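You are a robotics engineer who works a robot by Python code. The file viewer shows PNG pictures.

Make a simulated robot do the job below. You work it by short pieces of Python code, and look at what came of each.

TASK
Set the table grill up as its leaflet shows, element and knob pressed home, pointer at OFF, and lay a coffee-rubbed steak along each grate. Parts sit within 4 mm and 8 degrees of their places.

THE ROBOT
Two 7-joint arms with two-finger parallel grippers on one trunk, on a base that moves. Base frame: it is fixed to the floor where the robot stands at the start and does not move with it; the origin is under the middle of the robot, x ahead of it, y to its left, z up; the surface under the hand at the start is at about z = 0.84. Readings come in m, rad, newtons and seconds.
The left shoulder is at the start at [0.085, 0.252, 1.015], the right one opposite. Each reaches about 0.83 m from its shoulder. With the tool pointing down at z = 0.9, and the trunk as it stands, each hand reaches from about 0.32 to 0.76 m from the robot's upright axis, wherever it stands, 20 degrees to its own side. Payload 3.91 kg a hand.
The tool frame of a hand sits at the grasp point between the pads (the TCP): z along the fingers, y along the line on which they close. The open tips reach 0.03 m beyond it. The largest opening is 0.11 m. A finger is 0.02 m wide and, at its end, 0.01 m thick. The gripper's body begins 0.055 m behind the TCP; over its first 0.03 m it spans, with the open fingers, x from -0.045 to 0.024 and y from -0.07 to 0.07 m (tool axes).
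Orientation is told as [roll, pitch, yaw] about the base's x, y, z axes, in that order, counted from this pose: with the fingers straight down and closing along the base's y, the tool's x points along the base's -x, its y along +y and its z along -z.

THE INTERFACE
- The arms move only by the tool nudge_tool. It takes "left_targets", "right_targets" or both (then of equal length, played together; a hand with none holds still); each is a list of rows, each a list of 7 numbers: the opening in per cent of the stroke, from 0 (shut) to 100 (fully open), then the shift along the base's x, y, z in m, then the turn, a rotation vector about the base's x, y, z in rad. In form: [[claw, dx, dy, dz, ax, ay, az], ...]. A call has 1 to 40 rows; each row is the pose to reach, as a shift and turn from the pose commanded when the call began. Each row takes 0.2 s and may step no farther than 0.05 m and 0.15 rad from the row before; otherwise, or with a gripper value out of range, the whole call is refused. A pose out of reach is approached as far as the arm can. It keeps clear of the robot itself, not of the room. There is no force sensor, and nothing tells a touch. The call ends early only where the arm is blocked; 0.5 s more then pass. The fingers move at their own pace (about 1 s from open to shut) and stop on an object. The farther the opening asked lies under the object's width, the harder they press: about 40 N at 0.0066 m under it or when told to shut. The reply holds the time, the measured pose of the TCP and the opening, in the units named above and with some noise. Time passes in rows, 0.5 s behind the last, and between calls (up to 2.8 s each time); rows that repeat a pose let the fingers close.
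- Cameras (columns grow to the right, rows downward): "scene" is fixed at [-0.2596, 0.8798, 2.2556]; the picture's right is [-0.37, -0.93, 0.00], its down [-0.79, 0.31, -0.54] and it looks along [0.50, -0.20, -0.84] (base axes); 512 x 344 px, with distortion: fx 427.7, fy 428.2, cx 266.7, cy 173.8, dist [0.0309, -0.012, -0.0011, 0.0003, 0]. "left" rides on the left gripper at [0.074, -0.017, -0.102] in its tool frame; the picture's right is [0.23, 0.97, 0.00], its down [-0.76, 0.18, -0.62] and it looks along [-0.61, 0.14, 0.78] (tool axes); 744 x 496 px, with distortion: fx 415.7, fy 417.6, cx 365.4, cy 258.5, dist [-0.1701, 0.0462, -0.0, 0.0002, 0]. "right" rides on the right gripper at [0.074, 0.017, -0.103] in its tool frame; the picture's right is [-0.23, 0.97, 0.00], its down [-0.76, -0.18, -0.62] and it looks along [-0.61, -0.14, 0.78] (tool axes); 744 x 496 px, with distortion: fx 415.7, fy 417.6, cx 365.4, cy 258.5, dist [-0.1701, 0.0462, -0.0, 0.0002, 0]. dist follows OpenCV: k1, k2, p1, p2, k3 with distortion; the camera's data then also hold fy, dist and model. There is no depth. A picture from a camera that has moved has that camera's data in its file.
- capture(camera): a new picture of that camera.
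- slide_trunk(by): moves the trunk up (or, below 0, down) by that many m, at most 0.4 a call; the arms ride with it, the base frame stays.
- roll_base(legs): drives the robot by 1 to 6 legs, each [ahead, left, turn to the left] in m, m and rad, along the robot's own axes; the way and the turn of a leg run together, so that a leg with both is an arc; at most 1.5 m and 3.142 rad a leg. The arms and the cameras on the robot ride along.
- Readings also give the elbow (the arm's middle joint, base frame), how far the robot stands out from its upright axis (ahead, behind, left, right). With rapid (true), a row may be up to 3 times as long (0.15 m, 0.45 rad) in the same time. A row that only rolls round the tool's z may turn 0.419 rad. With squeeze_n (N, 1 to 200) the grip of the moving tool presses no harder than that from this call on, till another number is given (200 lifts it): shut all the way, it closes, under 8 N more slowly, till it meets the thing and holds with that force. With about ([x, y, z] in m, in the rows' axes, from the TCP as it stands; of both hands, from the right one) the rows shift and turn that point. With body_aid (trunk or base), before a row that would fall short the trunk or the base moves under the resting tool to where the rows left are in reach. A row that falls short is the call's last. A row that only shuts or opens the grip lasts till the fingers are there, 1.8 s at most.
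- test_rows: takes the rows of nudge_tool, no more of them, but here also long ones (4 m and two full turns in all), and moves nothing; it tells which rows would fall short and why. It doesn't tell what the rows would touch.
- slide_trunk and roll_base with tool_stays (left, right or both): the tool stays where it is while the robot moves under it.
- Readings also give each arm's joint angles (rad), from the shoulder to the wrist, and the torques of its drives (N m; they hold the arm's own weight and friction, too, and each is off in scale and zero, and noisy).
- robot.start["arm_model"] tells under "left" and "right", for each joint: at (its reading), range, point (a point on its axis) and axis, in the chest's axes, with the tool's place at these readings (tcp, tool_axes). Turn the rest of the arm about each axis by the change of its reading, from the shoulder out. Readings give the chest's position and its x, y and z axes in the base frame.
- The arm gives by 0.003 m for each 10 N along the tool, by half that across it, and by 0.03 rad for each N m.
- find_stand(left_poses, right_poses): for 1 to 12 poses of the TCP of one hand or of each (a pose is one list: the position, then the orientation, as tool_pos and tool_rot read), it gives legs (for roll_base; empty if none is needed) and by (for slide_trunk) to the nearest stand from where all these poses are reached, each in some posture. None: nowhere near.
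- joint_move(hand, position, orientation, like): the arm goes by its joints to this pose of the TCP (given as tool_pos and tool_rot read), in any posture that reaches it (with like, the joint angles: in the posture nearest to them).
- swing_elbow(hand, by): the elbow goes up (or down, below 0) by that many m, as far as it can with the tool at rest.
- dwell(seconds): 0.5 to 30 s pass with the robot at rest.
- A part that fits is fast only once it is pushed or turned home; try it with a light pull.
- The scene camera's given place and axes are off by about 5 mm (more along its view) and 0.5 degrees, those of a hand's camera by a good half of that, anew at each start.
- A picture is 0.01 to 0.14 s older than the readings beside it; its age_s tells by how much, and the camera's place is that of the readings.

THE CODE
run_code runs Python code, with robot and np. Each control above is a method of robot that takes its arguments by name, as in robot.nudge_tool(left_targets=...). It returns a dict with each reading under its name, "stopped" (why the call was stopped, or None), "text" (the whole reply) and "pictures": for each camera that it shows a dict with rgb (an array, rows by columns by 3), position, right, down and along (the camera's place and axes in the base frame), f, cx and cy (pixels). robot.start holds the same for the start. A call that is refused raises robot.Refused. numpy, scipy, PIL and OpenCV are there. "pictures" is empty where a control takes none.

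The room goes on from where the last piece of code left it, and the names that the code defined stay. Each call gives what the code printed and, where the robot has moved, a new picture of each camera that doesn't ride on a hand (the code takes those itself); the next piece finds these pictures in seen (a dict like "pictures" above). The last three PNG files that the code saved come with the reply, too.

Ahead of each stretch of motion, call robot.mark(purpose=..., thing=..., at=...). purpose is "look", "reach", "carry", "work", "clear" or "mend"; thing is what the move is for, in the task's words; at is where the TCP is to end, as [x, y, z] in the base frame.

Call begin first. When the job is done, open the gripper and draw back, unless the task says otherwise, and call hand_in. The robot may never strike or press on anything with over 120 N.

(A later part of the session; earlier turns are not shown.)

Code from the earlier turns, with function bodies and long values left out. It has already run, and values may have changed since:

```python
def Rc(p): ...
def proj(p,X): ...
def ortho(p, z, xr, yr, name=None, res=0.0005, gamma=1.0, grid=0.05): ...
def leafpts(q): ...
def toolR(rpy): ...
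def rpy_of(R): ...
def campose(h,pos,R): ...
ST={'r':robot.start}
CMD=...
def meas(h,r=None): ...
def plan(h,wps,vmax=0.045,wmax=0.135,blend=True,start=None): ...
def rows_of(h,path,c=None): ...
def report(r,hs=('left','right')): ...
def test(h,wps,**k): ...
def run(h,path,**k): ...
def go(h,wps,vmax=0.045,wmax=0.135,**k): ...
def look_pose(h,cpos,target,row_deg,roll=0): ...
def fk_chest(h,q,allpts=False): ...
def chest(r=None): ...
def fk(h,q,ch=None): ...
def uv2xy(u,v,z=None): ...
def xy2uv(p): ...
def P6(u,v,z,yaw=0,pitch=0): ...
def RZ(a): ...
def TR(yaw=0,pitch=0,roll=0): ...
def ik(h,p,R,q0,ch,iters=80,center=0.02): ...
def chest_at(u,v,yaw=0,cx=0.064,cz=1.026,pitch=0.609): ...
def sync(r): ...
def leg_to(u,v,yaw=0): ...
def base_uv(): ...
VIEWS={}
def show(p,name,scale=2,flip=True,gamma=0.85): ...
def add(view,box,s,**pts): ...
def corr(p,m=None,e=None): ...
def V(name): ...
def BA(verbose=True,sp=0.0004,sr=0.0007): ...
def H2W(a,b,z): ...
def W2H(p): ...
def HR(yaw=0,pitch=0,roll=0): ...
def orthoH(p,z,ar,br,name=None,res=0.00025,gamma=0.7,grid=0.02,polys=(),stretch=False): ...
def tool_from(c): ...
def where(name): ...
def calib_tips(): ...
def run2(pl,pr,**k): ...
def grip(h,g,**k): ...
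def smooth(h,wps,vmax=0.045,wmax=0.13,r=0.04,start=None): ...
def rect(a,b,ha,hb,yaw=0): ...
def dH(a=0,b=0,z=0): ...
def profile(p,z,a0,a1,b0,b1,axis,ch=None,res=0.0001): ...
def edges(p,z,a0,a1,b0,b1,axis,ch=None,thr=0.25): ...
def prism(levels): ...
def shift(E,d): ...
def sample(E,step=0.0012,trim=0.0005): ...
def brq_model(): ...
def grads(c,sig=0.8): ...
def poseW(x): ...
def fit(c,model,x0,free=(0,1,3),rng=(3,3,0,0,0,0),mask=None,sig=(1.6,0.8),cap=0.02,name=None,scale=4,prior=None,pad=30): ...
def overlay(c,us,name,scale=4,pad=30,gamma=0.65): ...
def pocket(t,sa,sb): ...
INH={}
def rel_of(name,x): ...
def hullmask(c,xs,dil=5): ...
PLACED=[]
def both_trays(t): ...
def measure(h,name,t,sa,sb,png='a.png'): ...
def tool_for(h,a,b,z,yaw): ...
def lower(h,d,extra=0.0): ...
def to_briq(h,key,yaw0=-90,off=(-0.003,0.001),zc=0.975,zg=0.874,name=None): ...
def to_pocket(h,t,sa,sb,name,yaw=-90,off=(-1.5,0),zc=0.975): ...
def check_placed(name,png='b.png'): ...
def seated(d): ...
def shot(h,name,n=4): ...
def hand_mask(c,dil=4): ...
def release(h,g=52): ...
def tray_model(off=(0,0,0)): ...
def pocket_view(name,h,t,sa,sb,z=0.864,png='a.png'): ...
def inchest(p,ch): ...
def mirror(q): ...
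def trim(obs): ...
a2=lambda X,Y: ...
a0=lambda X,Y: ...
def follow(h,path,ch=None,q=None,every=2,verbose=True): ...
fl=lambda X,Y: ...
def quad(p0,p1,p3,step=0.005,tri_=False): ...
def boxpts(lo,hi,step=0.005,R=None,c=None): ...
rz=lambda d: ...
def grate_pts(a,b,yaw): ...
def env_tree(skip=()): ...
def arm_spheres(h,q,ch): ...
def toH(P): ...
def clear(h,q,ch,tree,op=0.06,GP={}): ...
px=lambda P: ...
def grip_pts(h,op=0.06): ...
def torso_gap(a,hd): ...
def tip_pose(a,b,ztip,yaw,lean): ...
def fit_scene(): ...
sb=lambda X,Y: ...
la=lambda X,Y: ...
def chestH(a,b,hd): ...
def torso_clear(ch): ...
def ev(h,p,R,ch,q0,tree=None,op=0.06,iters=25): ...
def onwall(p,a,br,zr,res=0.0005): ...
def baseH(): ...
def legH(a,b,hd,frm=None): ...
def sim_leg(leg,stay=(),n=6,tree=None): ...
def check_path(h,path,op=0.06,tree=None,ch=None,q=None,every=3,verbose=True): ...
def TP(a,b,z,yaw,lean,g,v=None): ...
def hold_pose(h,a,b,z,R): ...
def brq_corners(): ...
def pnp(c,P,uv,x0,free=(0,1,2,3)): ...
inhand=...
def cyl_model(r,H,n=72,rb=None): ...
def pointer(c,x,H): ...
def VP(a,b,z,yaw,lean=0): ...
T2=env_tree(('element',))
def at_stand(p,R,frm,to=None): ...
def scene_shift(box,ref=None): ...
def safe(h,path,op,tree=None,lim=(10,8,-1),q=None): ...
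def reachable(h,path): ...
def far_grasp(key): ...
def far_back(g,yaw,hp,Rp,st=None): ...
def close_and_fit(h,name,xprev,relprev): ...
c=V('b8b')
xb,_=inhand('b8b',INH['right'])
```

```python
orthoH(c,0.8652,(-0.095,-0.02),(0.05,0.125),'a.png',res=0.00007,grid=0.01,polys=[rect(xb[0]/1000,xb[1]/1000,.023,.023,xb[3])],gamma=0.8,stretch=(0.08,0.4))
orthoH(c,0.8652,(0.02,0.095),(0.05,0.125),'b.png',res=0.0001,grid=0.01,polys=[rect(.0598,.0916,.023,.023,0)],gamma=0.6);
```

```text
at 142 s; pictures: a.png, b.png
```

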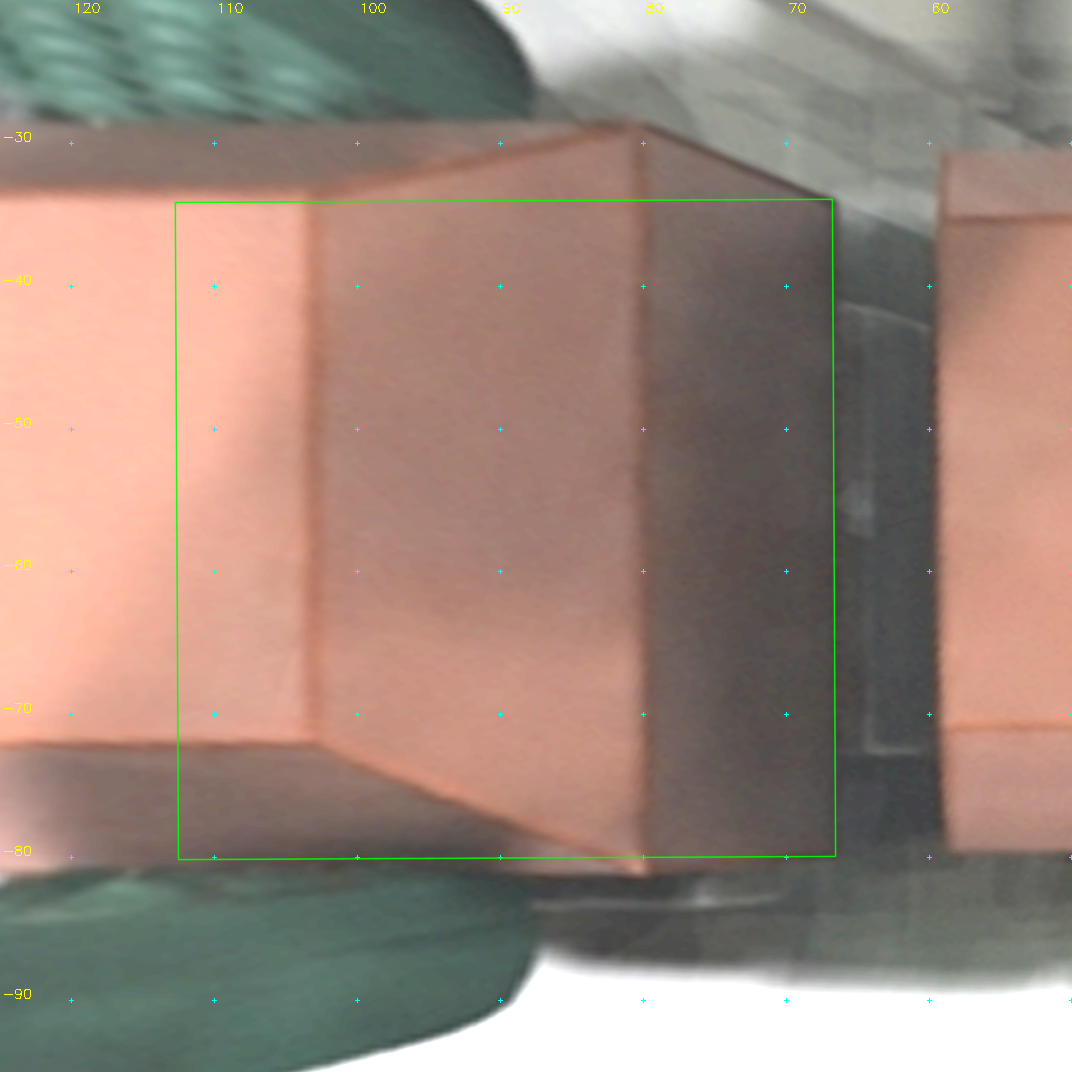

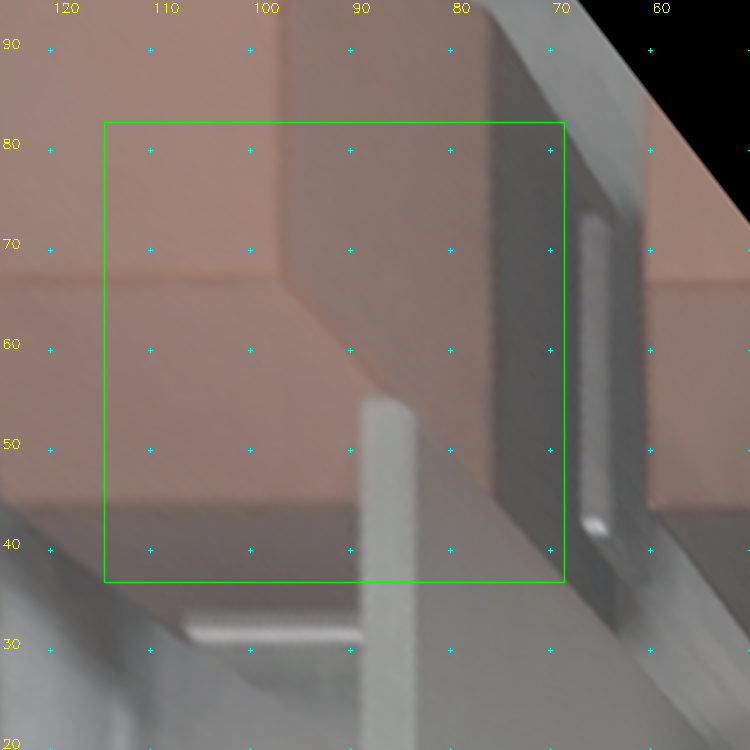

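```python
p0=CMD['right']['p']; R=CMD['right']['R']
robot.mark(purpose='carry',thing='briquette',at=(p0+dH(0,0.002,0)).tolist())
r=run('right',[(p0+dH(0,0.0008,0.006),R,0),(p0+dH(0,0.002,0.0055),R,0),(p0+dH(0,0.002,0.002),R,0),(p0+dH(0,0.002,-0.0003),R,0)])
d=measure('right','b8c','L',-1,1); check_placed('b8c','b.png')
```

```text
right pos [0.3796 0.5395 0.8952] rpy [ 0.    -0.436  1.89 ] w 0.045 err mm [-0.2 -0.5  0.1] deg [-0.02 -0.01  0.29]
   q [ 2.129  0.04  -1.588  1.868 -1.857  1.218 -2.412] tau [16.19  0.79  9.21  0.6  -0.49 -0.69 -0.12]
briq [-58.2  92.5 862.3  89.6  -0.2   0.1] s0.78 tray [  2.9  64.9 864.9   0.9] s0.94 
 to go (a,b,z,yaw) [ 2.8  2.5 -1.5  1.3] inhand [ 5.1 -0.3 36. ]
placed [-57.9  31. ] -> [-57.6  30.6 859.9   0.6  -0.4  -0.3] s0.77 162
placed [58.5 92. ] -> [ 58.7  93.1 860.1   0.5   0.4   0.2] s0.85 298
at 144 s; pictures: scene, a.png, b.png
```

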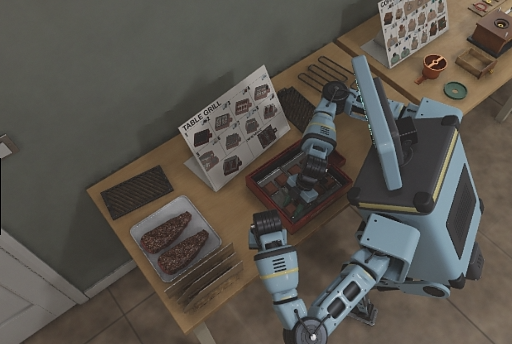

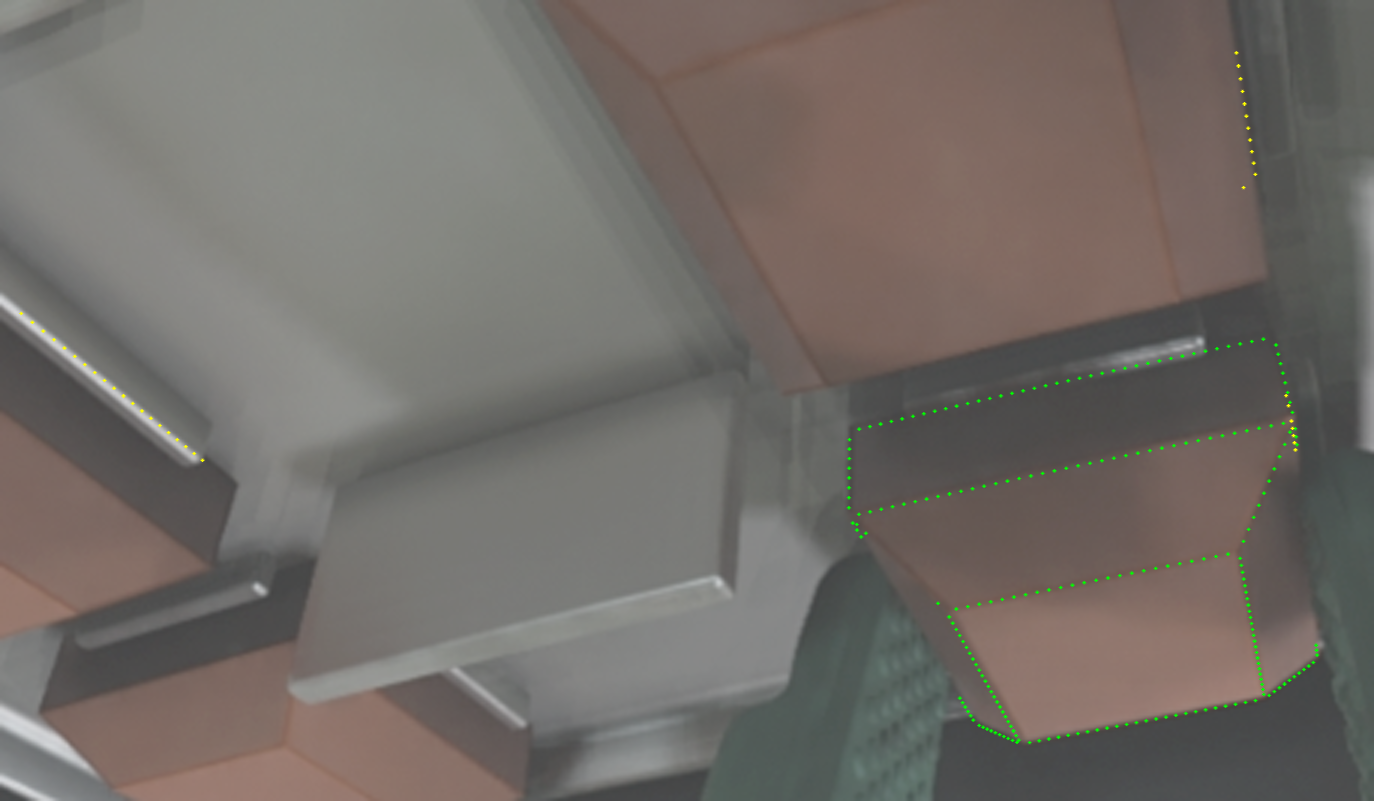

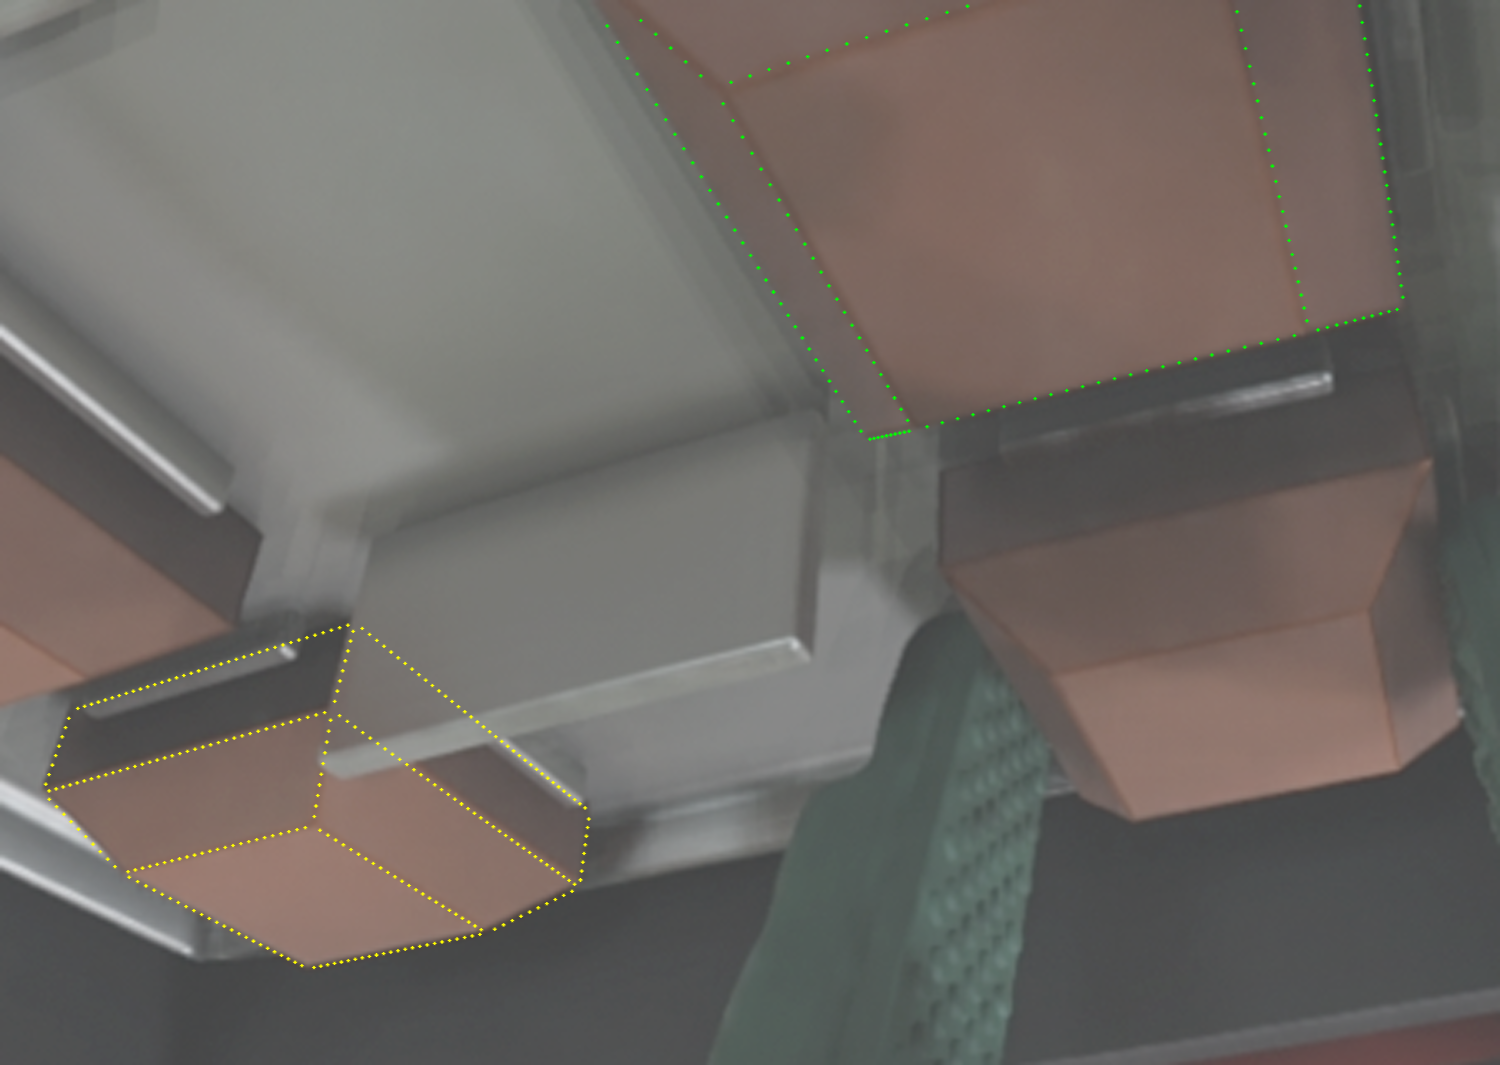

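```python
print(list(VIEWS.keys()))
for k in VIEWS:
    v=VIEWS[k]
    if v.get('hand','scene')!='scene':
        c=V(k); P=H2W(0.25,-0.49,0.87); cc=(P-c['position'])@Rc(c).T
        if cc[2]>0 and np.hypot(cc[0],cc[1])<1.0*cc[2]:
            uv=proj(c,P)
            if 0<uv[0]<744 and 0<uv[1]<496: print(k,np.round(uv),round(cc[2],2),np.round(W2H(c['position']),2))
import os; print([f for f in os.listdir('.')]); print(os.getcwd())
```

```text
['L0', 'R0', 'LA', 'L1', 'R1', 'L2', 'L3', 'L4', 'R2', 'L5', 'L6', 'R3', 'R4', 'R5', 'R6', 'R7', 'Rb1', 'Rp1', 'Rq1', 'RB2', 'Rp2', 'Rq2', 'RB3', 'Rp3', 'Rq3', 'RB4', 'Rp4', 'Rq4', 'S0', 'S1', 'S2', 'R8', 'S3', 'tmp', 'L7', 'R9', 'L8', 'LB5', 'Lp5', 'Lq5', 'LB6', 'LB6c', 'Lp6', 'Lq6', 'LK', 'LKc', 'R10', 'RB7', 'RB7c', 'Rp7', 'b7c', 'b8h', 'b8g', 'b8a', 'b8b', 'b8c']
L0 [ 97. 312.] 0.6 [-0.16 -0.04  1.29]
R0 [466. 339.] 0.6 [-0.23 -0.37  1.27]
R1 [ 67. 306.] 0.56 [-0.04  0.04  1.27]
L6 [ 65. 261.] 0.78 [0.18 0.47 1.08]
R4 [ 62. 422.] 0.43 [-0.07 -0.05  1.09]
RB2 [695. 400.] 0.19 [ 0.07 -0.32  0.97]
L7 [ 69. 250.] 0.79 [0.18 0.48 1.11]
L8 [ 68. 251.] 0.79 [0.18 0.48 1.11]
LB5 [130. 380.] 0.71 [0.44 0.35 0.94]
Lp5 [417. 393.] 0.64 [0.04 0.15 0.97]
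Lq5 [416. 400.] 0.64 [0.04 0.15 0.96]
LB6 [164. 350.] 0.7 [0.45 0.28 0.93]
LB6c [164. 350.] 0.7 [0.45 0.28 0.93]
Lp6 [491. 375.] 0.68 [-0.07  0.16  0.96]
Lq6 [487. 381.] 0.67 [-0.08  0.16  0.95]
['now.json', 'or.png', '.link', 'r.png', 'leaf.png', 'ol.png', '.new', 'a.png', '.mark', 'c.png', 'scene.png', '.shown', 'l.png', 'leafB.png', 'printed.txt', 'leafC.png', 'left.png', 'pics', 'leafA.png', 'o.png', 'b.png', 'right.png']
/workdir/runs/start0
at 144 s; pictures: none, as the robot has not moved
```

View /workdir/runs/start0/leaf.png

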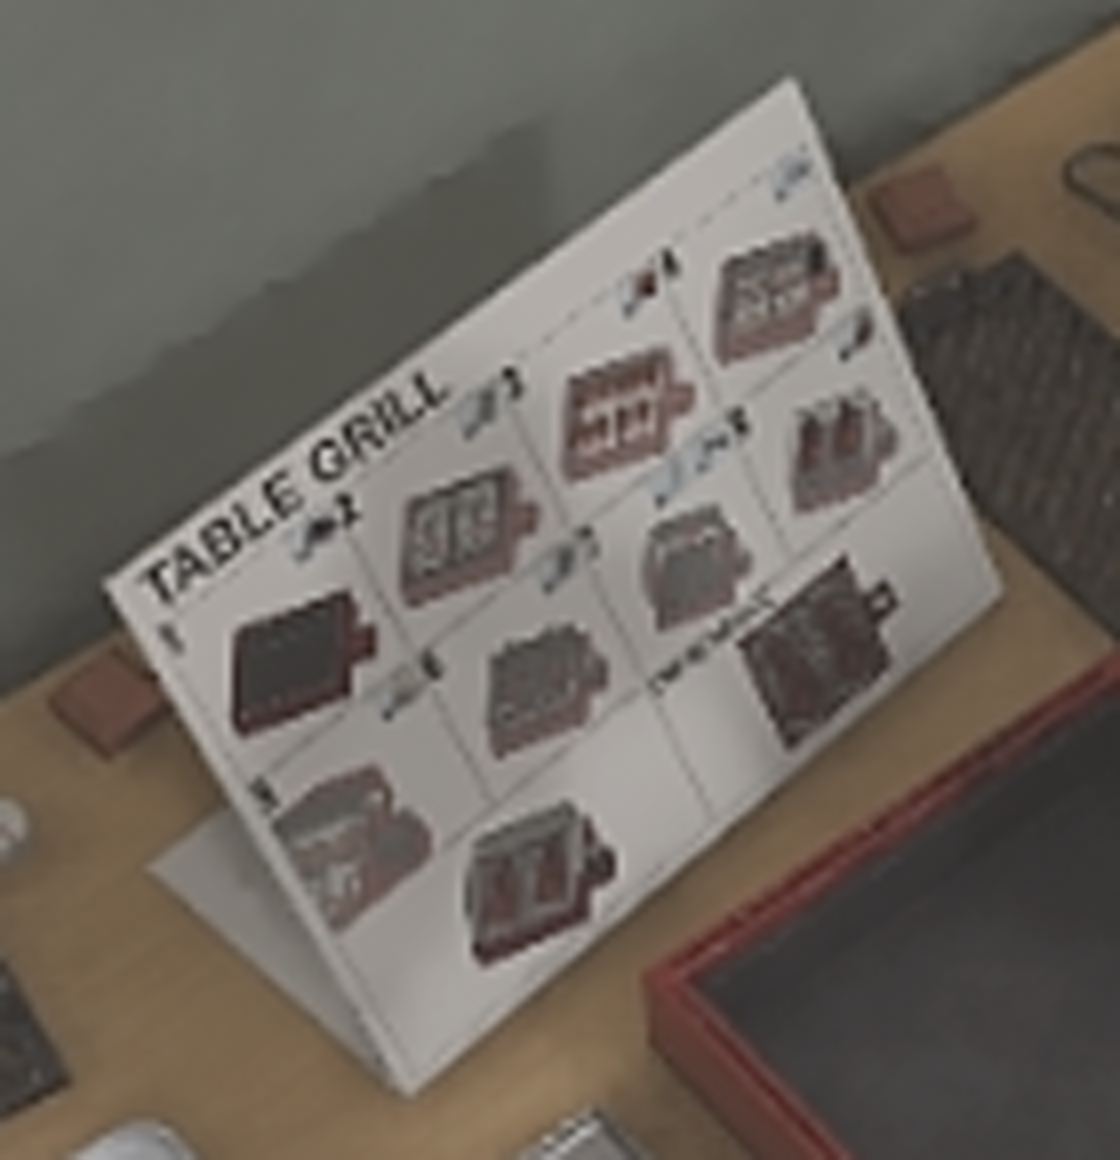

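```python
orthoH(V('R0'),0.885,(0.09,0.50),(-0.60,-0.33),'a.png',res=0.0004,grid=0.02)
show(V('RB2'),'b.png')
show(V('R10'),'c.png')
```

```text
at 144 s; pictures: a.png, b.png, c.png
```

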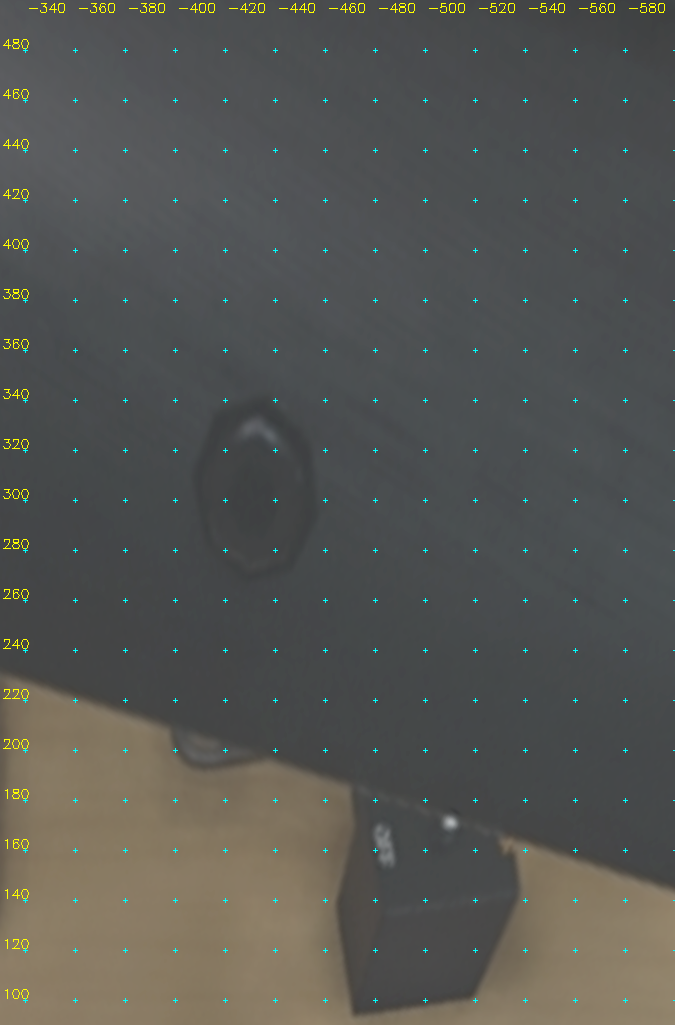

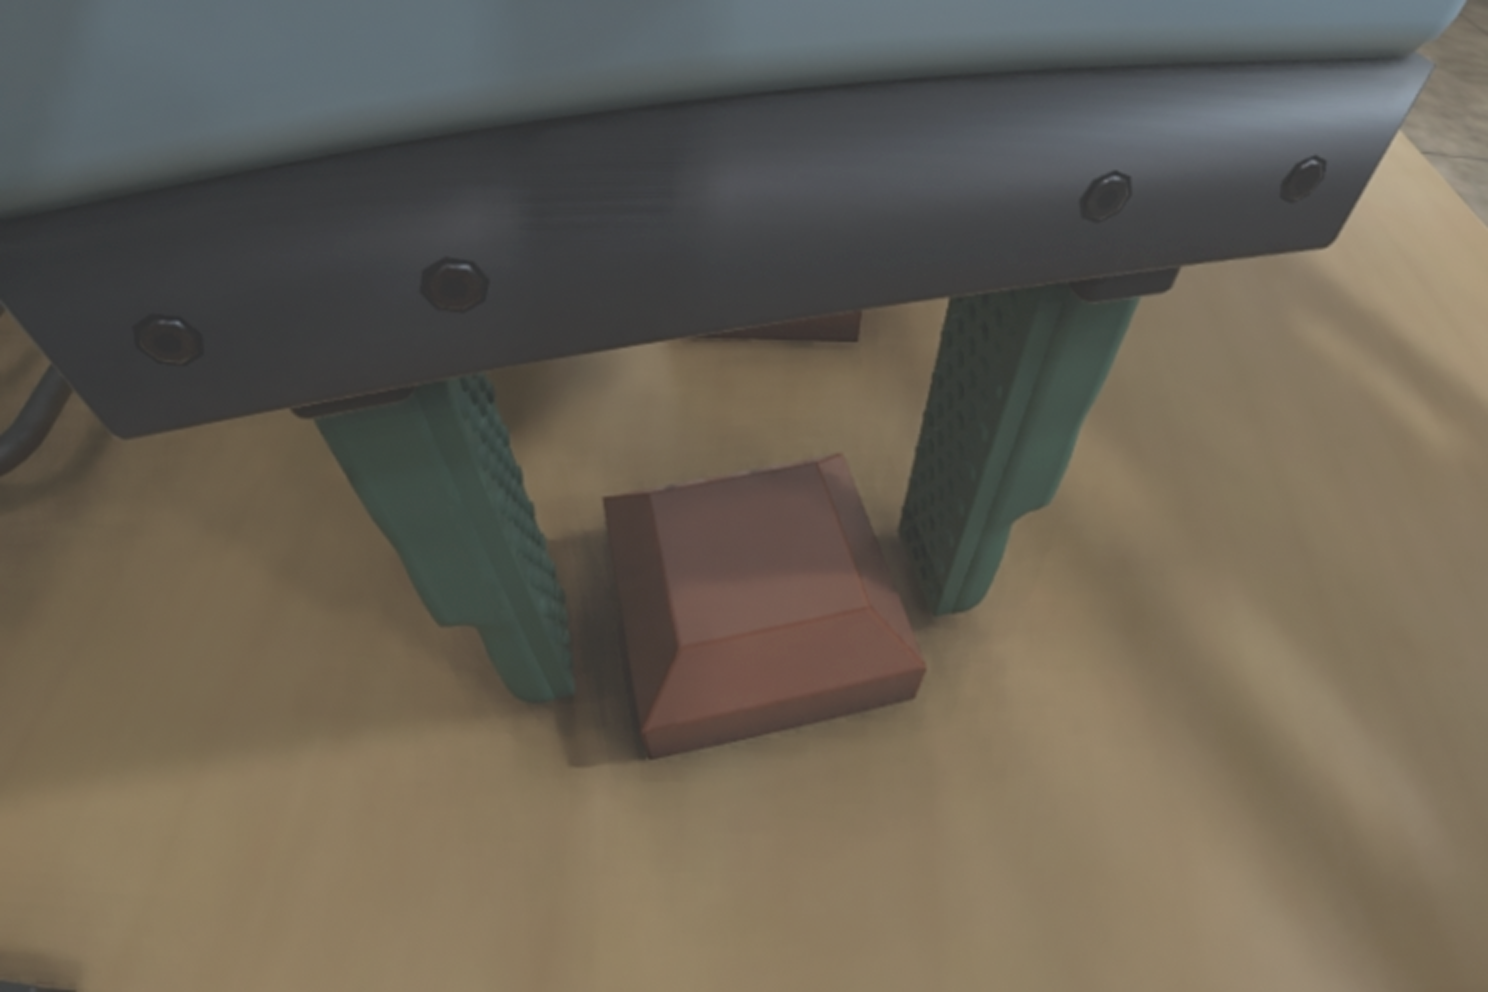

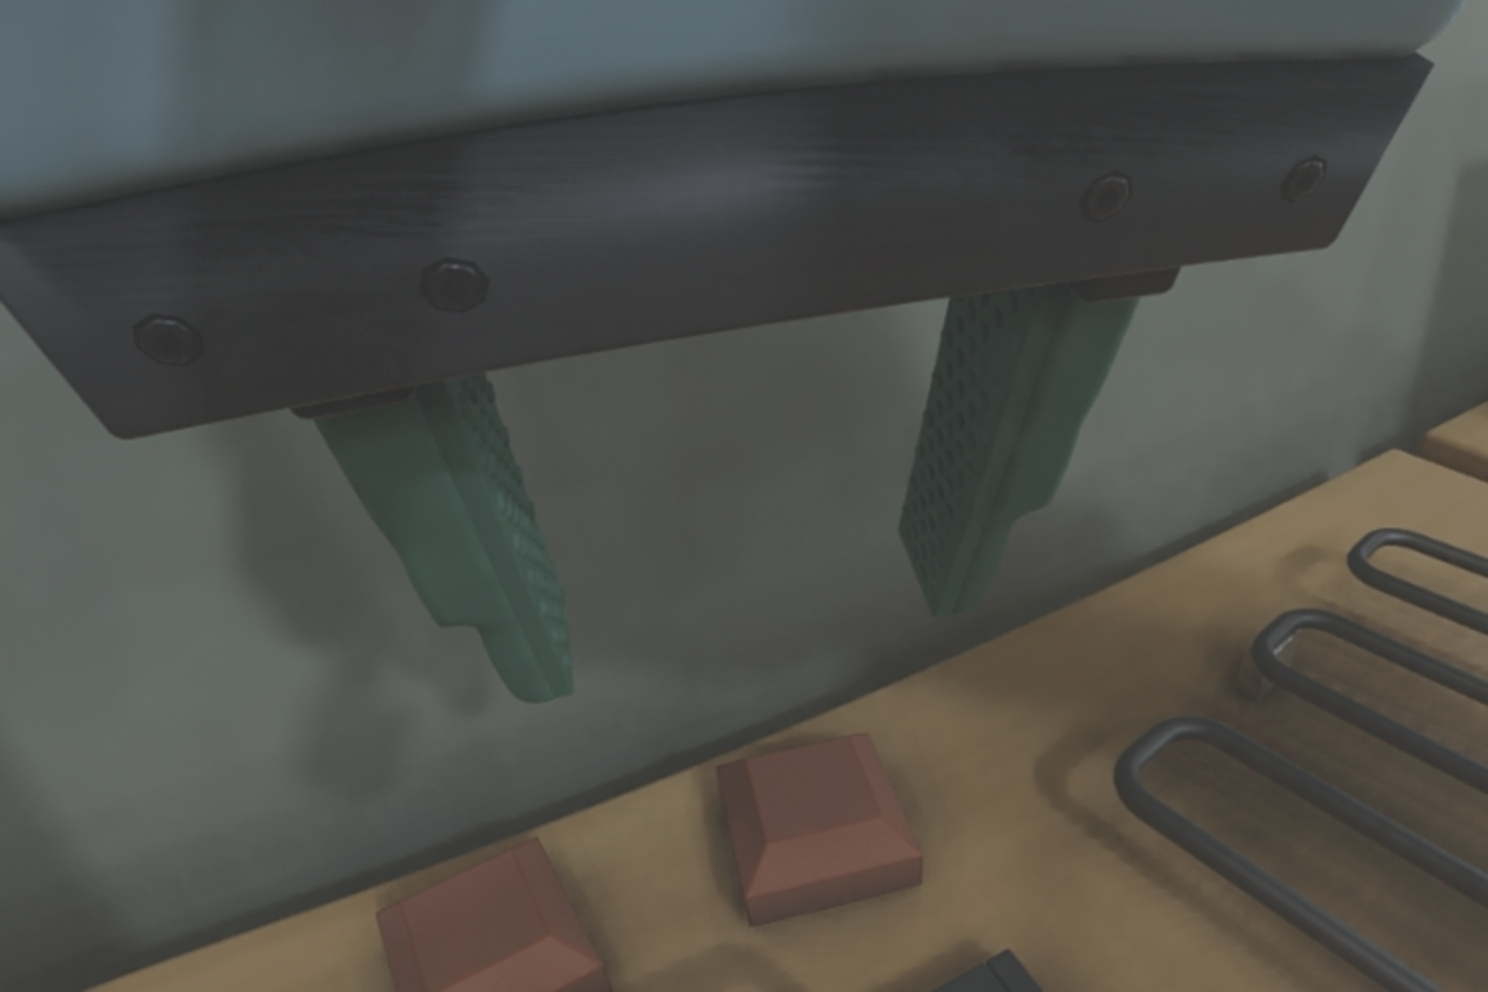

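View /workdir/runs/start0/leafA.png

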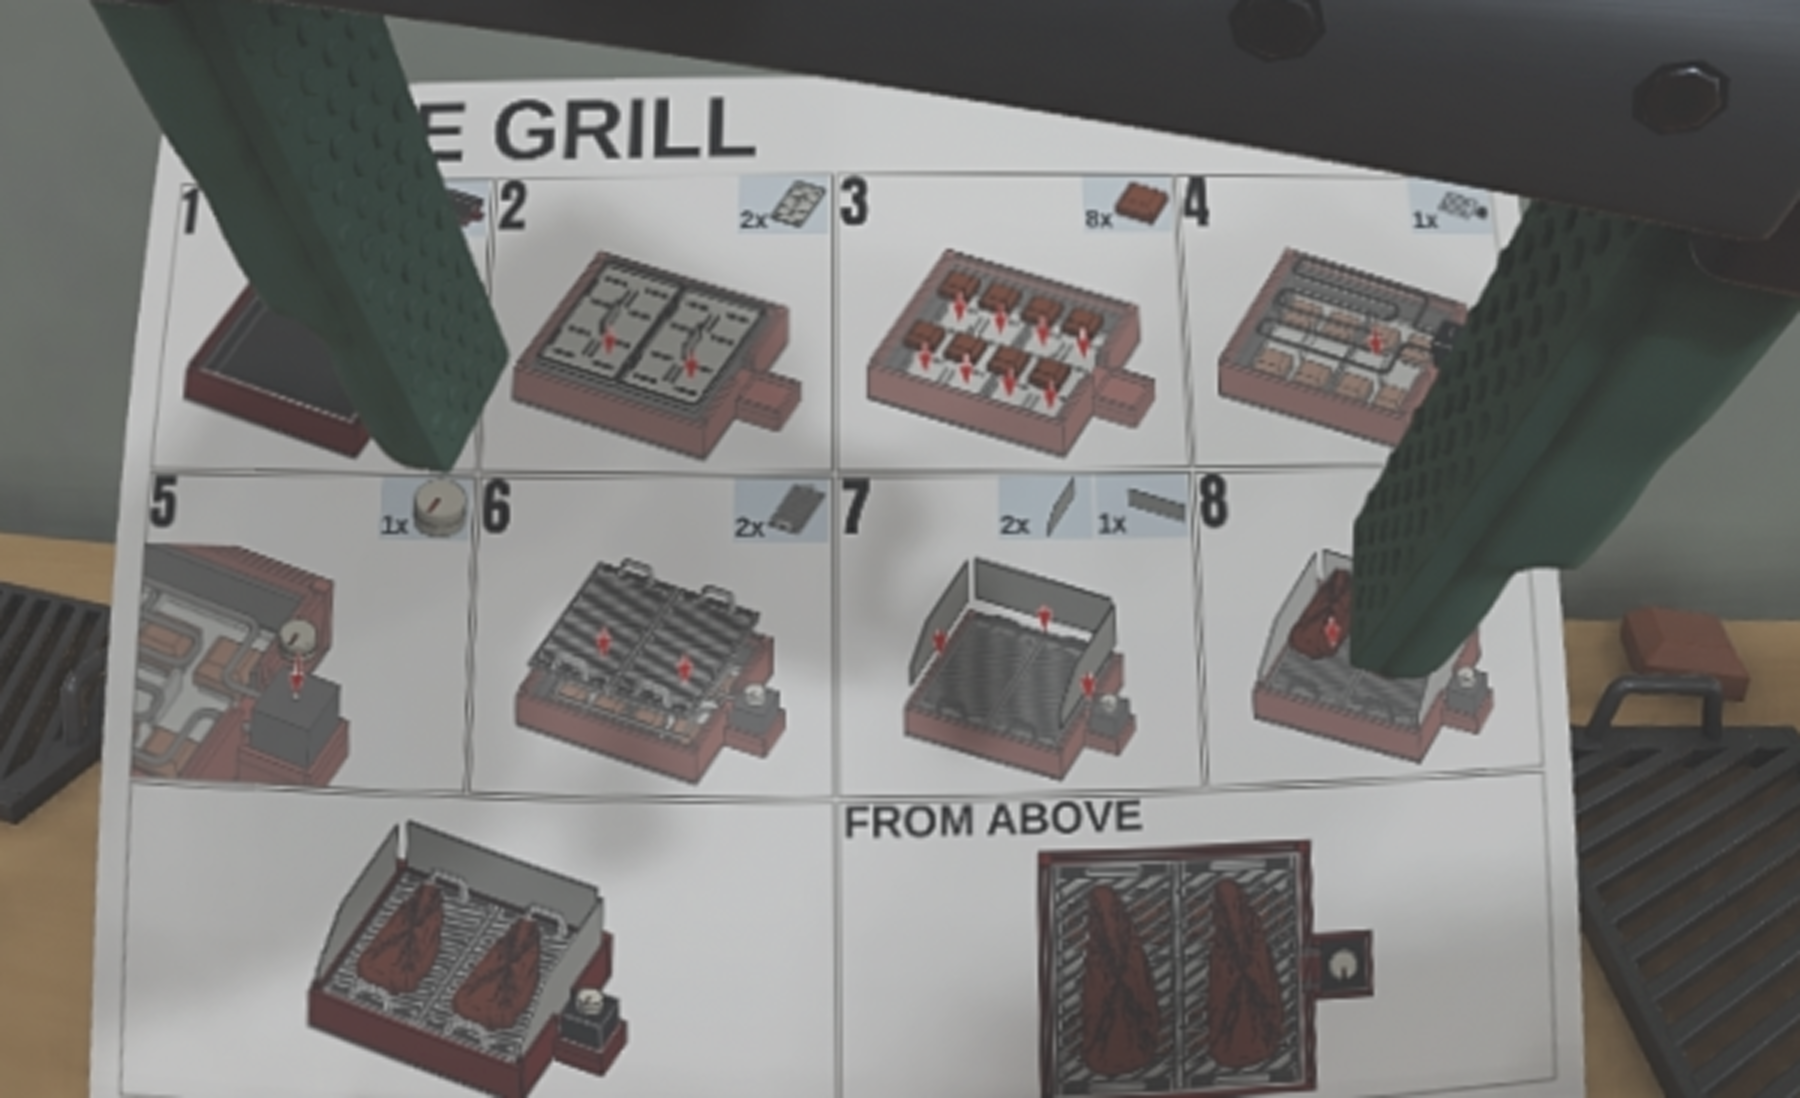

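View /workdir/runs/start0/leafB.png

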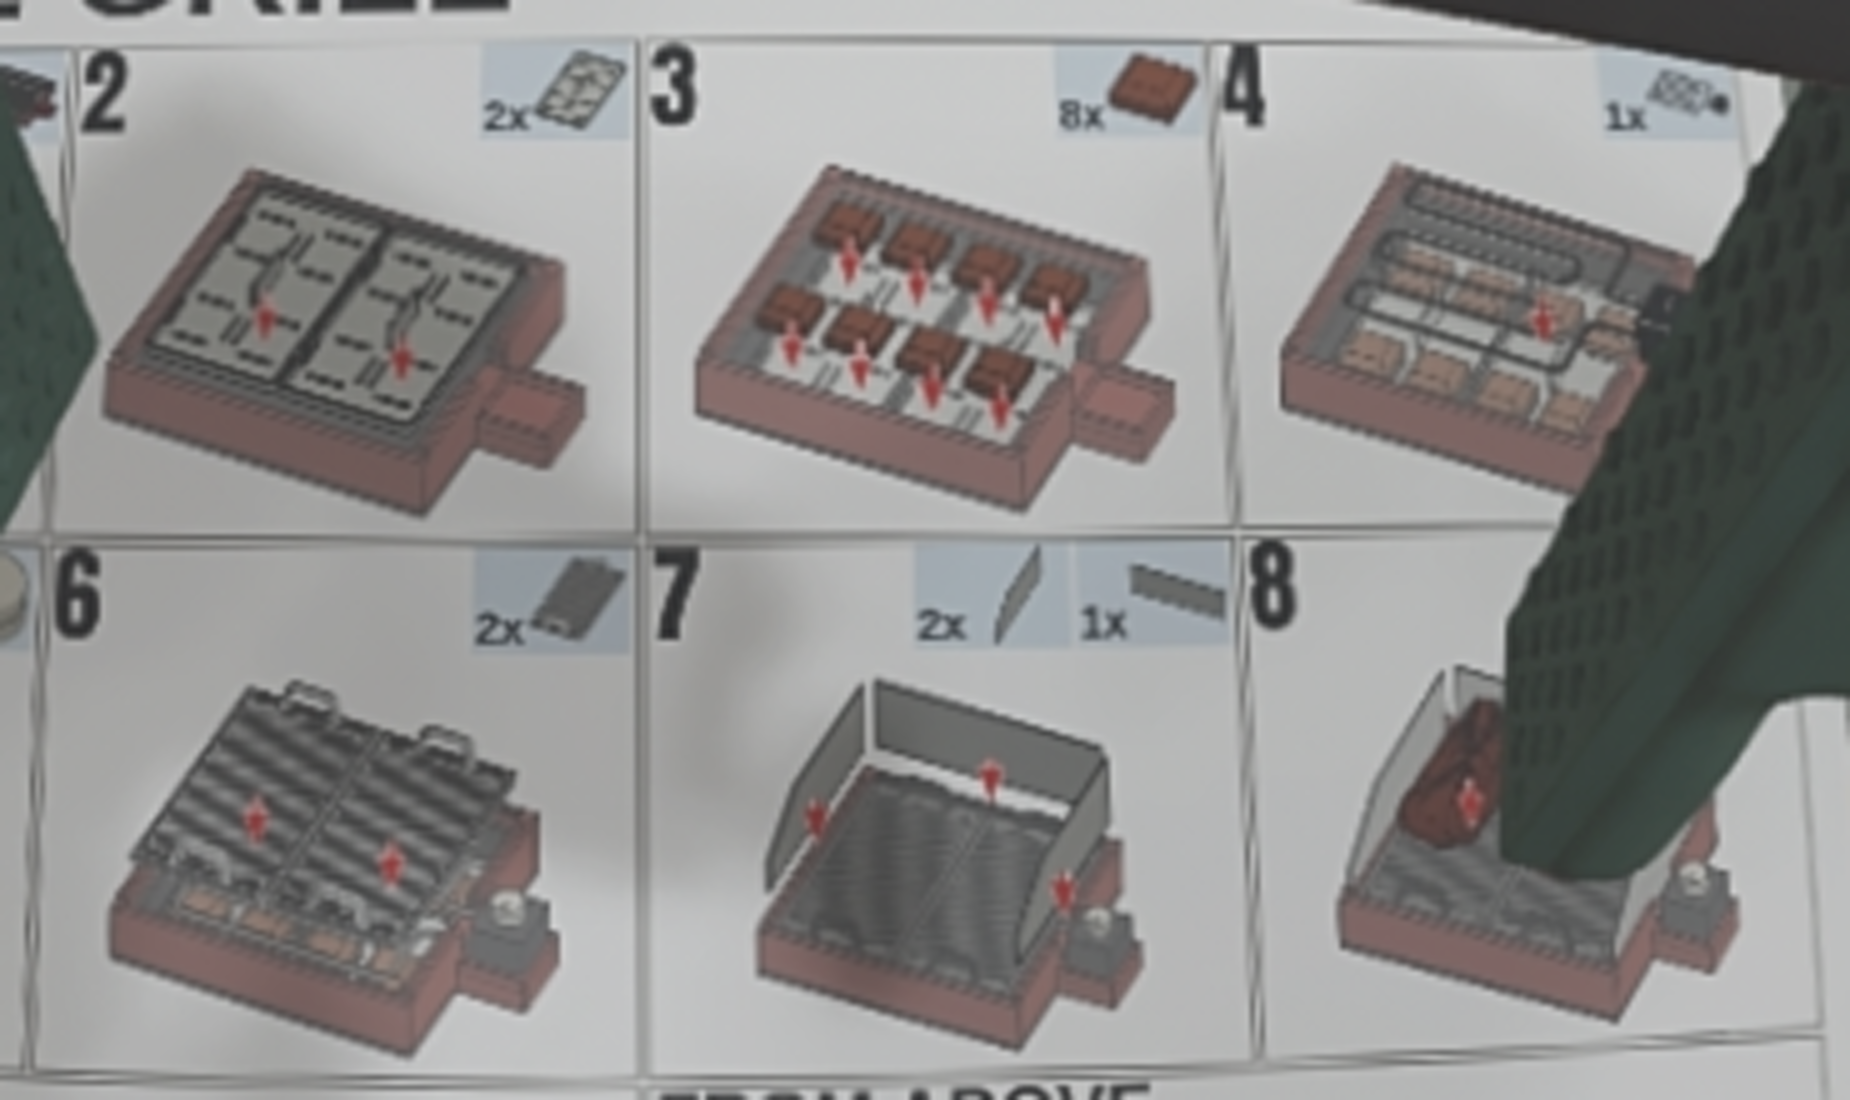

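View /workdir/runs/start0/leafC.png

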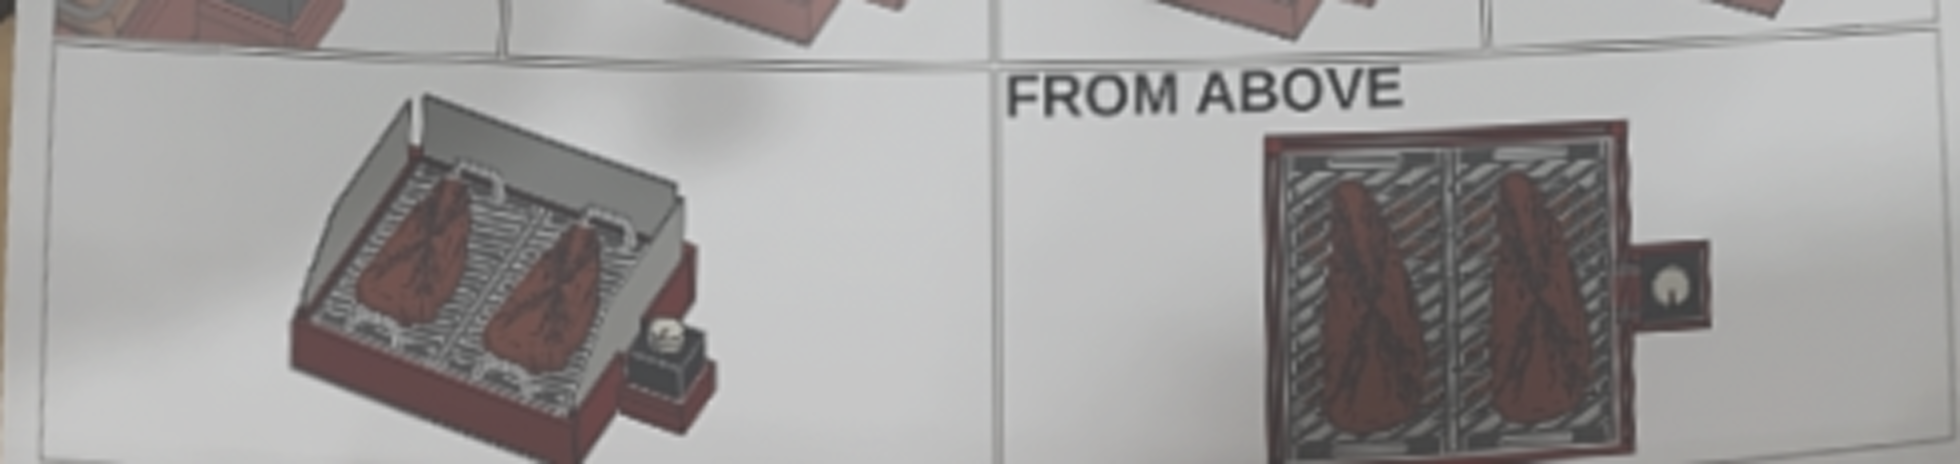

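```python
ch=chest(); q0=np.array(ST['r']['right_joint angles']); ql=np.array(ST['r']['left_joint angles'])
print(np.round(q0,2),np.round(ql,2),baseH())
def seq(h,poses,q,op=0.06,tree=None,ch=ch):
    prev=None
    for nm,(p,R) in poses:
        if prev is not None:
            for pp,RR,_ in smooth(h,[(p,R,0)],start=dict(p=prev[0],R=prev[1],g=0))[:-1]: q=ik(h,pp,RR,q,ch,iters=15)[0]
        q,t=ev(h,p,R,ch,q,tree=tree,op=op,iters=40); print(nm,t,np.round(q,1)); prev=(p,R)
    return q
cur=(CMD['right']['p'],CMD['right']['R'])
print('across');seq('right',[('cur',cur),('up',VP(0.0,-0.1,1.0,60,10)),('pick',VP(0.160,-0.505,0.892,9)),('lift',VP(0.15,-0.45,1.0,20)),('over',VP(0,-0.178,1.0,90)),('place',VP(0,-0.178,0.918,90))],q0,0.06,T2)
print('along');seq('right',[('cur',cur),('up',VP(0.0,-0.1,1.0,30,10)),('pick',VP(0.160,-0.505,0.904,-81)),('lift',VP(0.15,-0.45,1.0,-70)),('over',VP(0,-0.178,1.0,0)),('place',VP(0,-0.178,0.93,0))],q0,0.06,T2)
print('knob');seq('left',[('cur',(CMD['left']['p'],CMD['left']['R'])),('mid',VP(-0.05,0.05,1.02,-70)),('over',VP(0,-0.178,1.0,-91)),('place',VP(0,-0.178,0.95,-91))],ql,0.03,T2)
```

```text
[ 2.13  0.04 -1.59  1.87 -1.86  1.22 -2.41] [ 2.    1.35 -1.03  2.18  1.8  -1.93 -0.25] [-0.3577 -0.2104 24.1697]
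across
cur OK e0 m0.44 q3 1.9 A(82, 'housing') B(19, 'housing') F(8, 'tabs') S104 [ 2.2  0.  -1.6  1.9 -1.8  1.1 -2.4]
up OK e0 m0.32 q3 2.2 A(148, 'table') B(134, 'housing') F(53, 'housing') S48 [ 2.4  0.5 -1.5  2.2 -1.4  1.5 -2. ]
pick OK e0 m0.38 q3 2.1 A(148, 'table') B(107, 'table') F(138, 'grateR') S272 [ 2.   1.7 -1.4  2.1 -1.5  1.6 -2.4]
lift OK e0 m0.11 q3 2.1 A(148, 'table') B(203, 'grateR') F(146, 'grateR') S220 [ 2.2  1.5 -1.2  2.1 -1.3  1.9 -2.4]
over OK e0 m0.22 q3 2.3 A(148, 'table') B(139, 'housing') F(58, 'housing') S51 [ 2.4  0.6 -1.4  2.3 -1.2  1.7 -2.6]
place OK e0 m0.15 q3 2.4 A(108, 'housing') B(57, 'housing') F(4, 'housing') S65 [ 2.3  0.6 -1.6  2.4 -1.4  1.5 -2.6]
along
cur OK e0 m0.44 q3 1.9 A(82, 'housing') B(19, 'housing') F(8, 'tabs') S104 [ 2.2  0.  -1.6  1.9 -1.8  1.1 -2.4]
up OK e0 m0.33 q3 2.2 A(148, 'table') B(134, 'housing') F(53, 'housing') S44 [ 2.5  0.4 -1.5  2.2 -1.4  1.6 -1.5]
pick OK e0 m0.38 q3 2.1 A(148, 'table') B(119, 'table') F(165, 'grateR') S289 [ 2.1  1.7 -1.5  2.1 -1.5  1.6 -0.9]
lift OK e0 m0.11 q3 2.1 A(148, 'table') B(215, 'table') F(157, 'grateR') S221 [ 2.2  1.5 -1.2  2.1 -1.3  1.9 -0.8]
over OK e0 m0.22 q3 2.3 A(148, 'table') B(139, 'housing') F(54, 'housing') S31 [ 2.4  0.6 -1.5  2.3 -1.2  1.6 -1. ]
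place OK e0 m0.15 q3 2.4 A(120, 'housing') B(69, 'housing') F(1, 'housing') S62 [ 2.3  0.6 -1.6  2.4 -1.4  1.5 -1. ]
knob
cur OK e0 m0.14 q3 2.2 A(178, 'shields') B(120, 'shields') F(56, 'shields') S193 [ 2.3  1.4 -1.3  2.2  1.8 -1.9 -0.3]
mid OK e0 m0.36 q3 2.1 A(185, 'shields') B(159, 'housing') F(83, 'housing') S89 [ 2.5  0.6 -1.5  2.1  2.  -1.7 -0.1]
over OK e0 m0.29 q3 1.7 A(186, 'housing') B(139, 'housing') F(57, 'housing') S55 [ 2.5 -0.1 -1.5  1.7  1.9 -1.6 -0.2]
place OK e0 m0.29 q3 1.7 A(140, 'housing') B(89, 'housing') F(20, 'housing') S60 [ 2.4 -0.1 -1.6  1.7  1.8 -1.5 -0.2]
at 144 s; pictures: none, as the robot has not moved
```

```python
p0=CMD['right']['p']; R=CMD['right']['R']
run('right',[(p0+dH(0.0003,0,-0.002),R,0)])
release('right'); PLACED.append(np.array([-57.9,92.3,860,0]))
path=smooth('right',[(CMD['right']['p']+[0,0,0.07],None,52,0.035),VP(-0.01,-0.04,1.0,50,12)+(62,),VP(0.02,-0.178,0.985,0)+(66,)],r=0.04)
if safe('right',path,0.07,lim=(10,8,-1)) and reachable('right',path):
    robot.mark(purpose='reach',thing='element',at=H2W(0.160,-0.505,0.904).tolist())
    run('right',path)
    shot('right','sock',6); where('sock'); show(V('sock'),'a.png')
    check_placed('sock','b.png')
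    orthoH(V('sock'),0.8835,(-0.06,0.06),(-0.23,-0.11),'c.png',res=0.00012,grid=0.01)
```

```text
right pos [0.3808 0.54   0.8953] rpy [-0.001 -0.441  1.887] w 0.045 err mm [ 0.7 -0.1  2.2] deg [0.27 0.03 0.09]
   q [ 2.126  0.044 -1.59   1.869 -1.861  1.215 -2.412] tau [14.78  1.16  7.38  1.15 -0.25 -0.3  -0.17]
right pos [0.3813 0.5388 0.8943] rpy [-0.001 -0.441  1.887] w 0.0572 err mm [ 1.2 -1.3 -0.5] deg [0.27 0.03 0.09]
   q [ 2.126  0.045 -1.59   1.874 -1.862  1.215 -2.409] tau [16.78 -0.24  9.1   0.69 -0.37 -0.56 -0.12]
safe {'arm': (113, 'housing', 0), 'body': (52, 'housing', 0), 'fing': (7, 'housing', 0), 'self': 49, 'm': 0.24, 'err': 0}
right pos [0.5333 0.3168 0.9857] rpy [ 0.003 -0.002  0.317] w 0.073 err mm [-1.9 -0.5  0.7] deg [ 0.2  -0.06  0.16]
   q [ 2.351  0.667 -1.45   2.276 -1.265  1.648 -1.087] tau [14.34  0.22  7.65 -0.74  0.   -0.21 -0.15]
sock tool(cam) H [  17.7 -179.6  987.2] rpy [ 0.24 -0.08  0.21] minus reading [-0.3 -1.7  1.5] minus cmd [-2.3 -1.6  2.2]
placed [ 58.7 -95.4] -> [ 54.7 -96.5 858.9  -0.9   1.5   3.9] s0.80 211
placed [ 56.4 -33.2] -> [ 54.9 -34.6 860.5   0.3  -0.2   1.7] s0.88 382
at 148 s; pictures: scene, a.png, b.png, c.png
```

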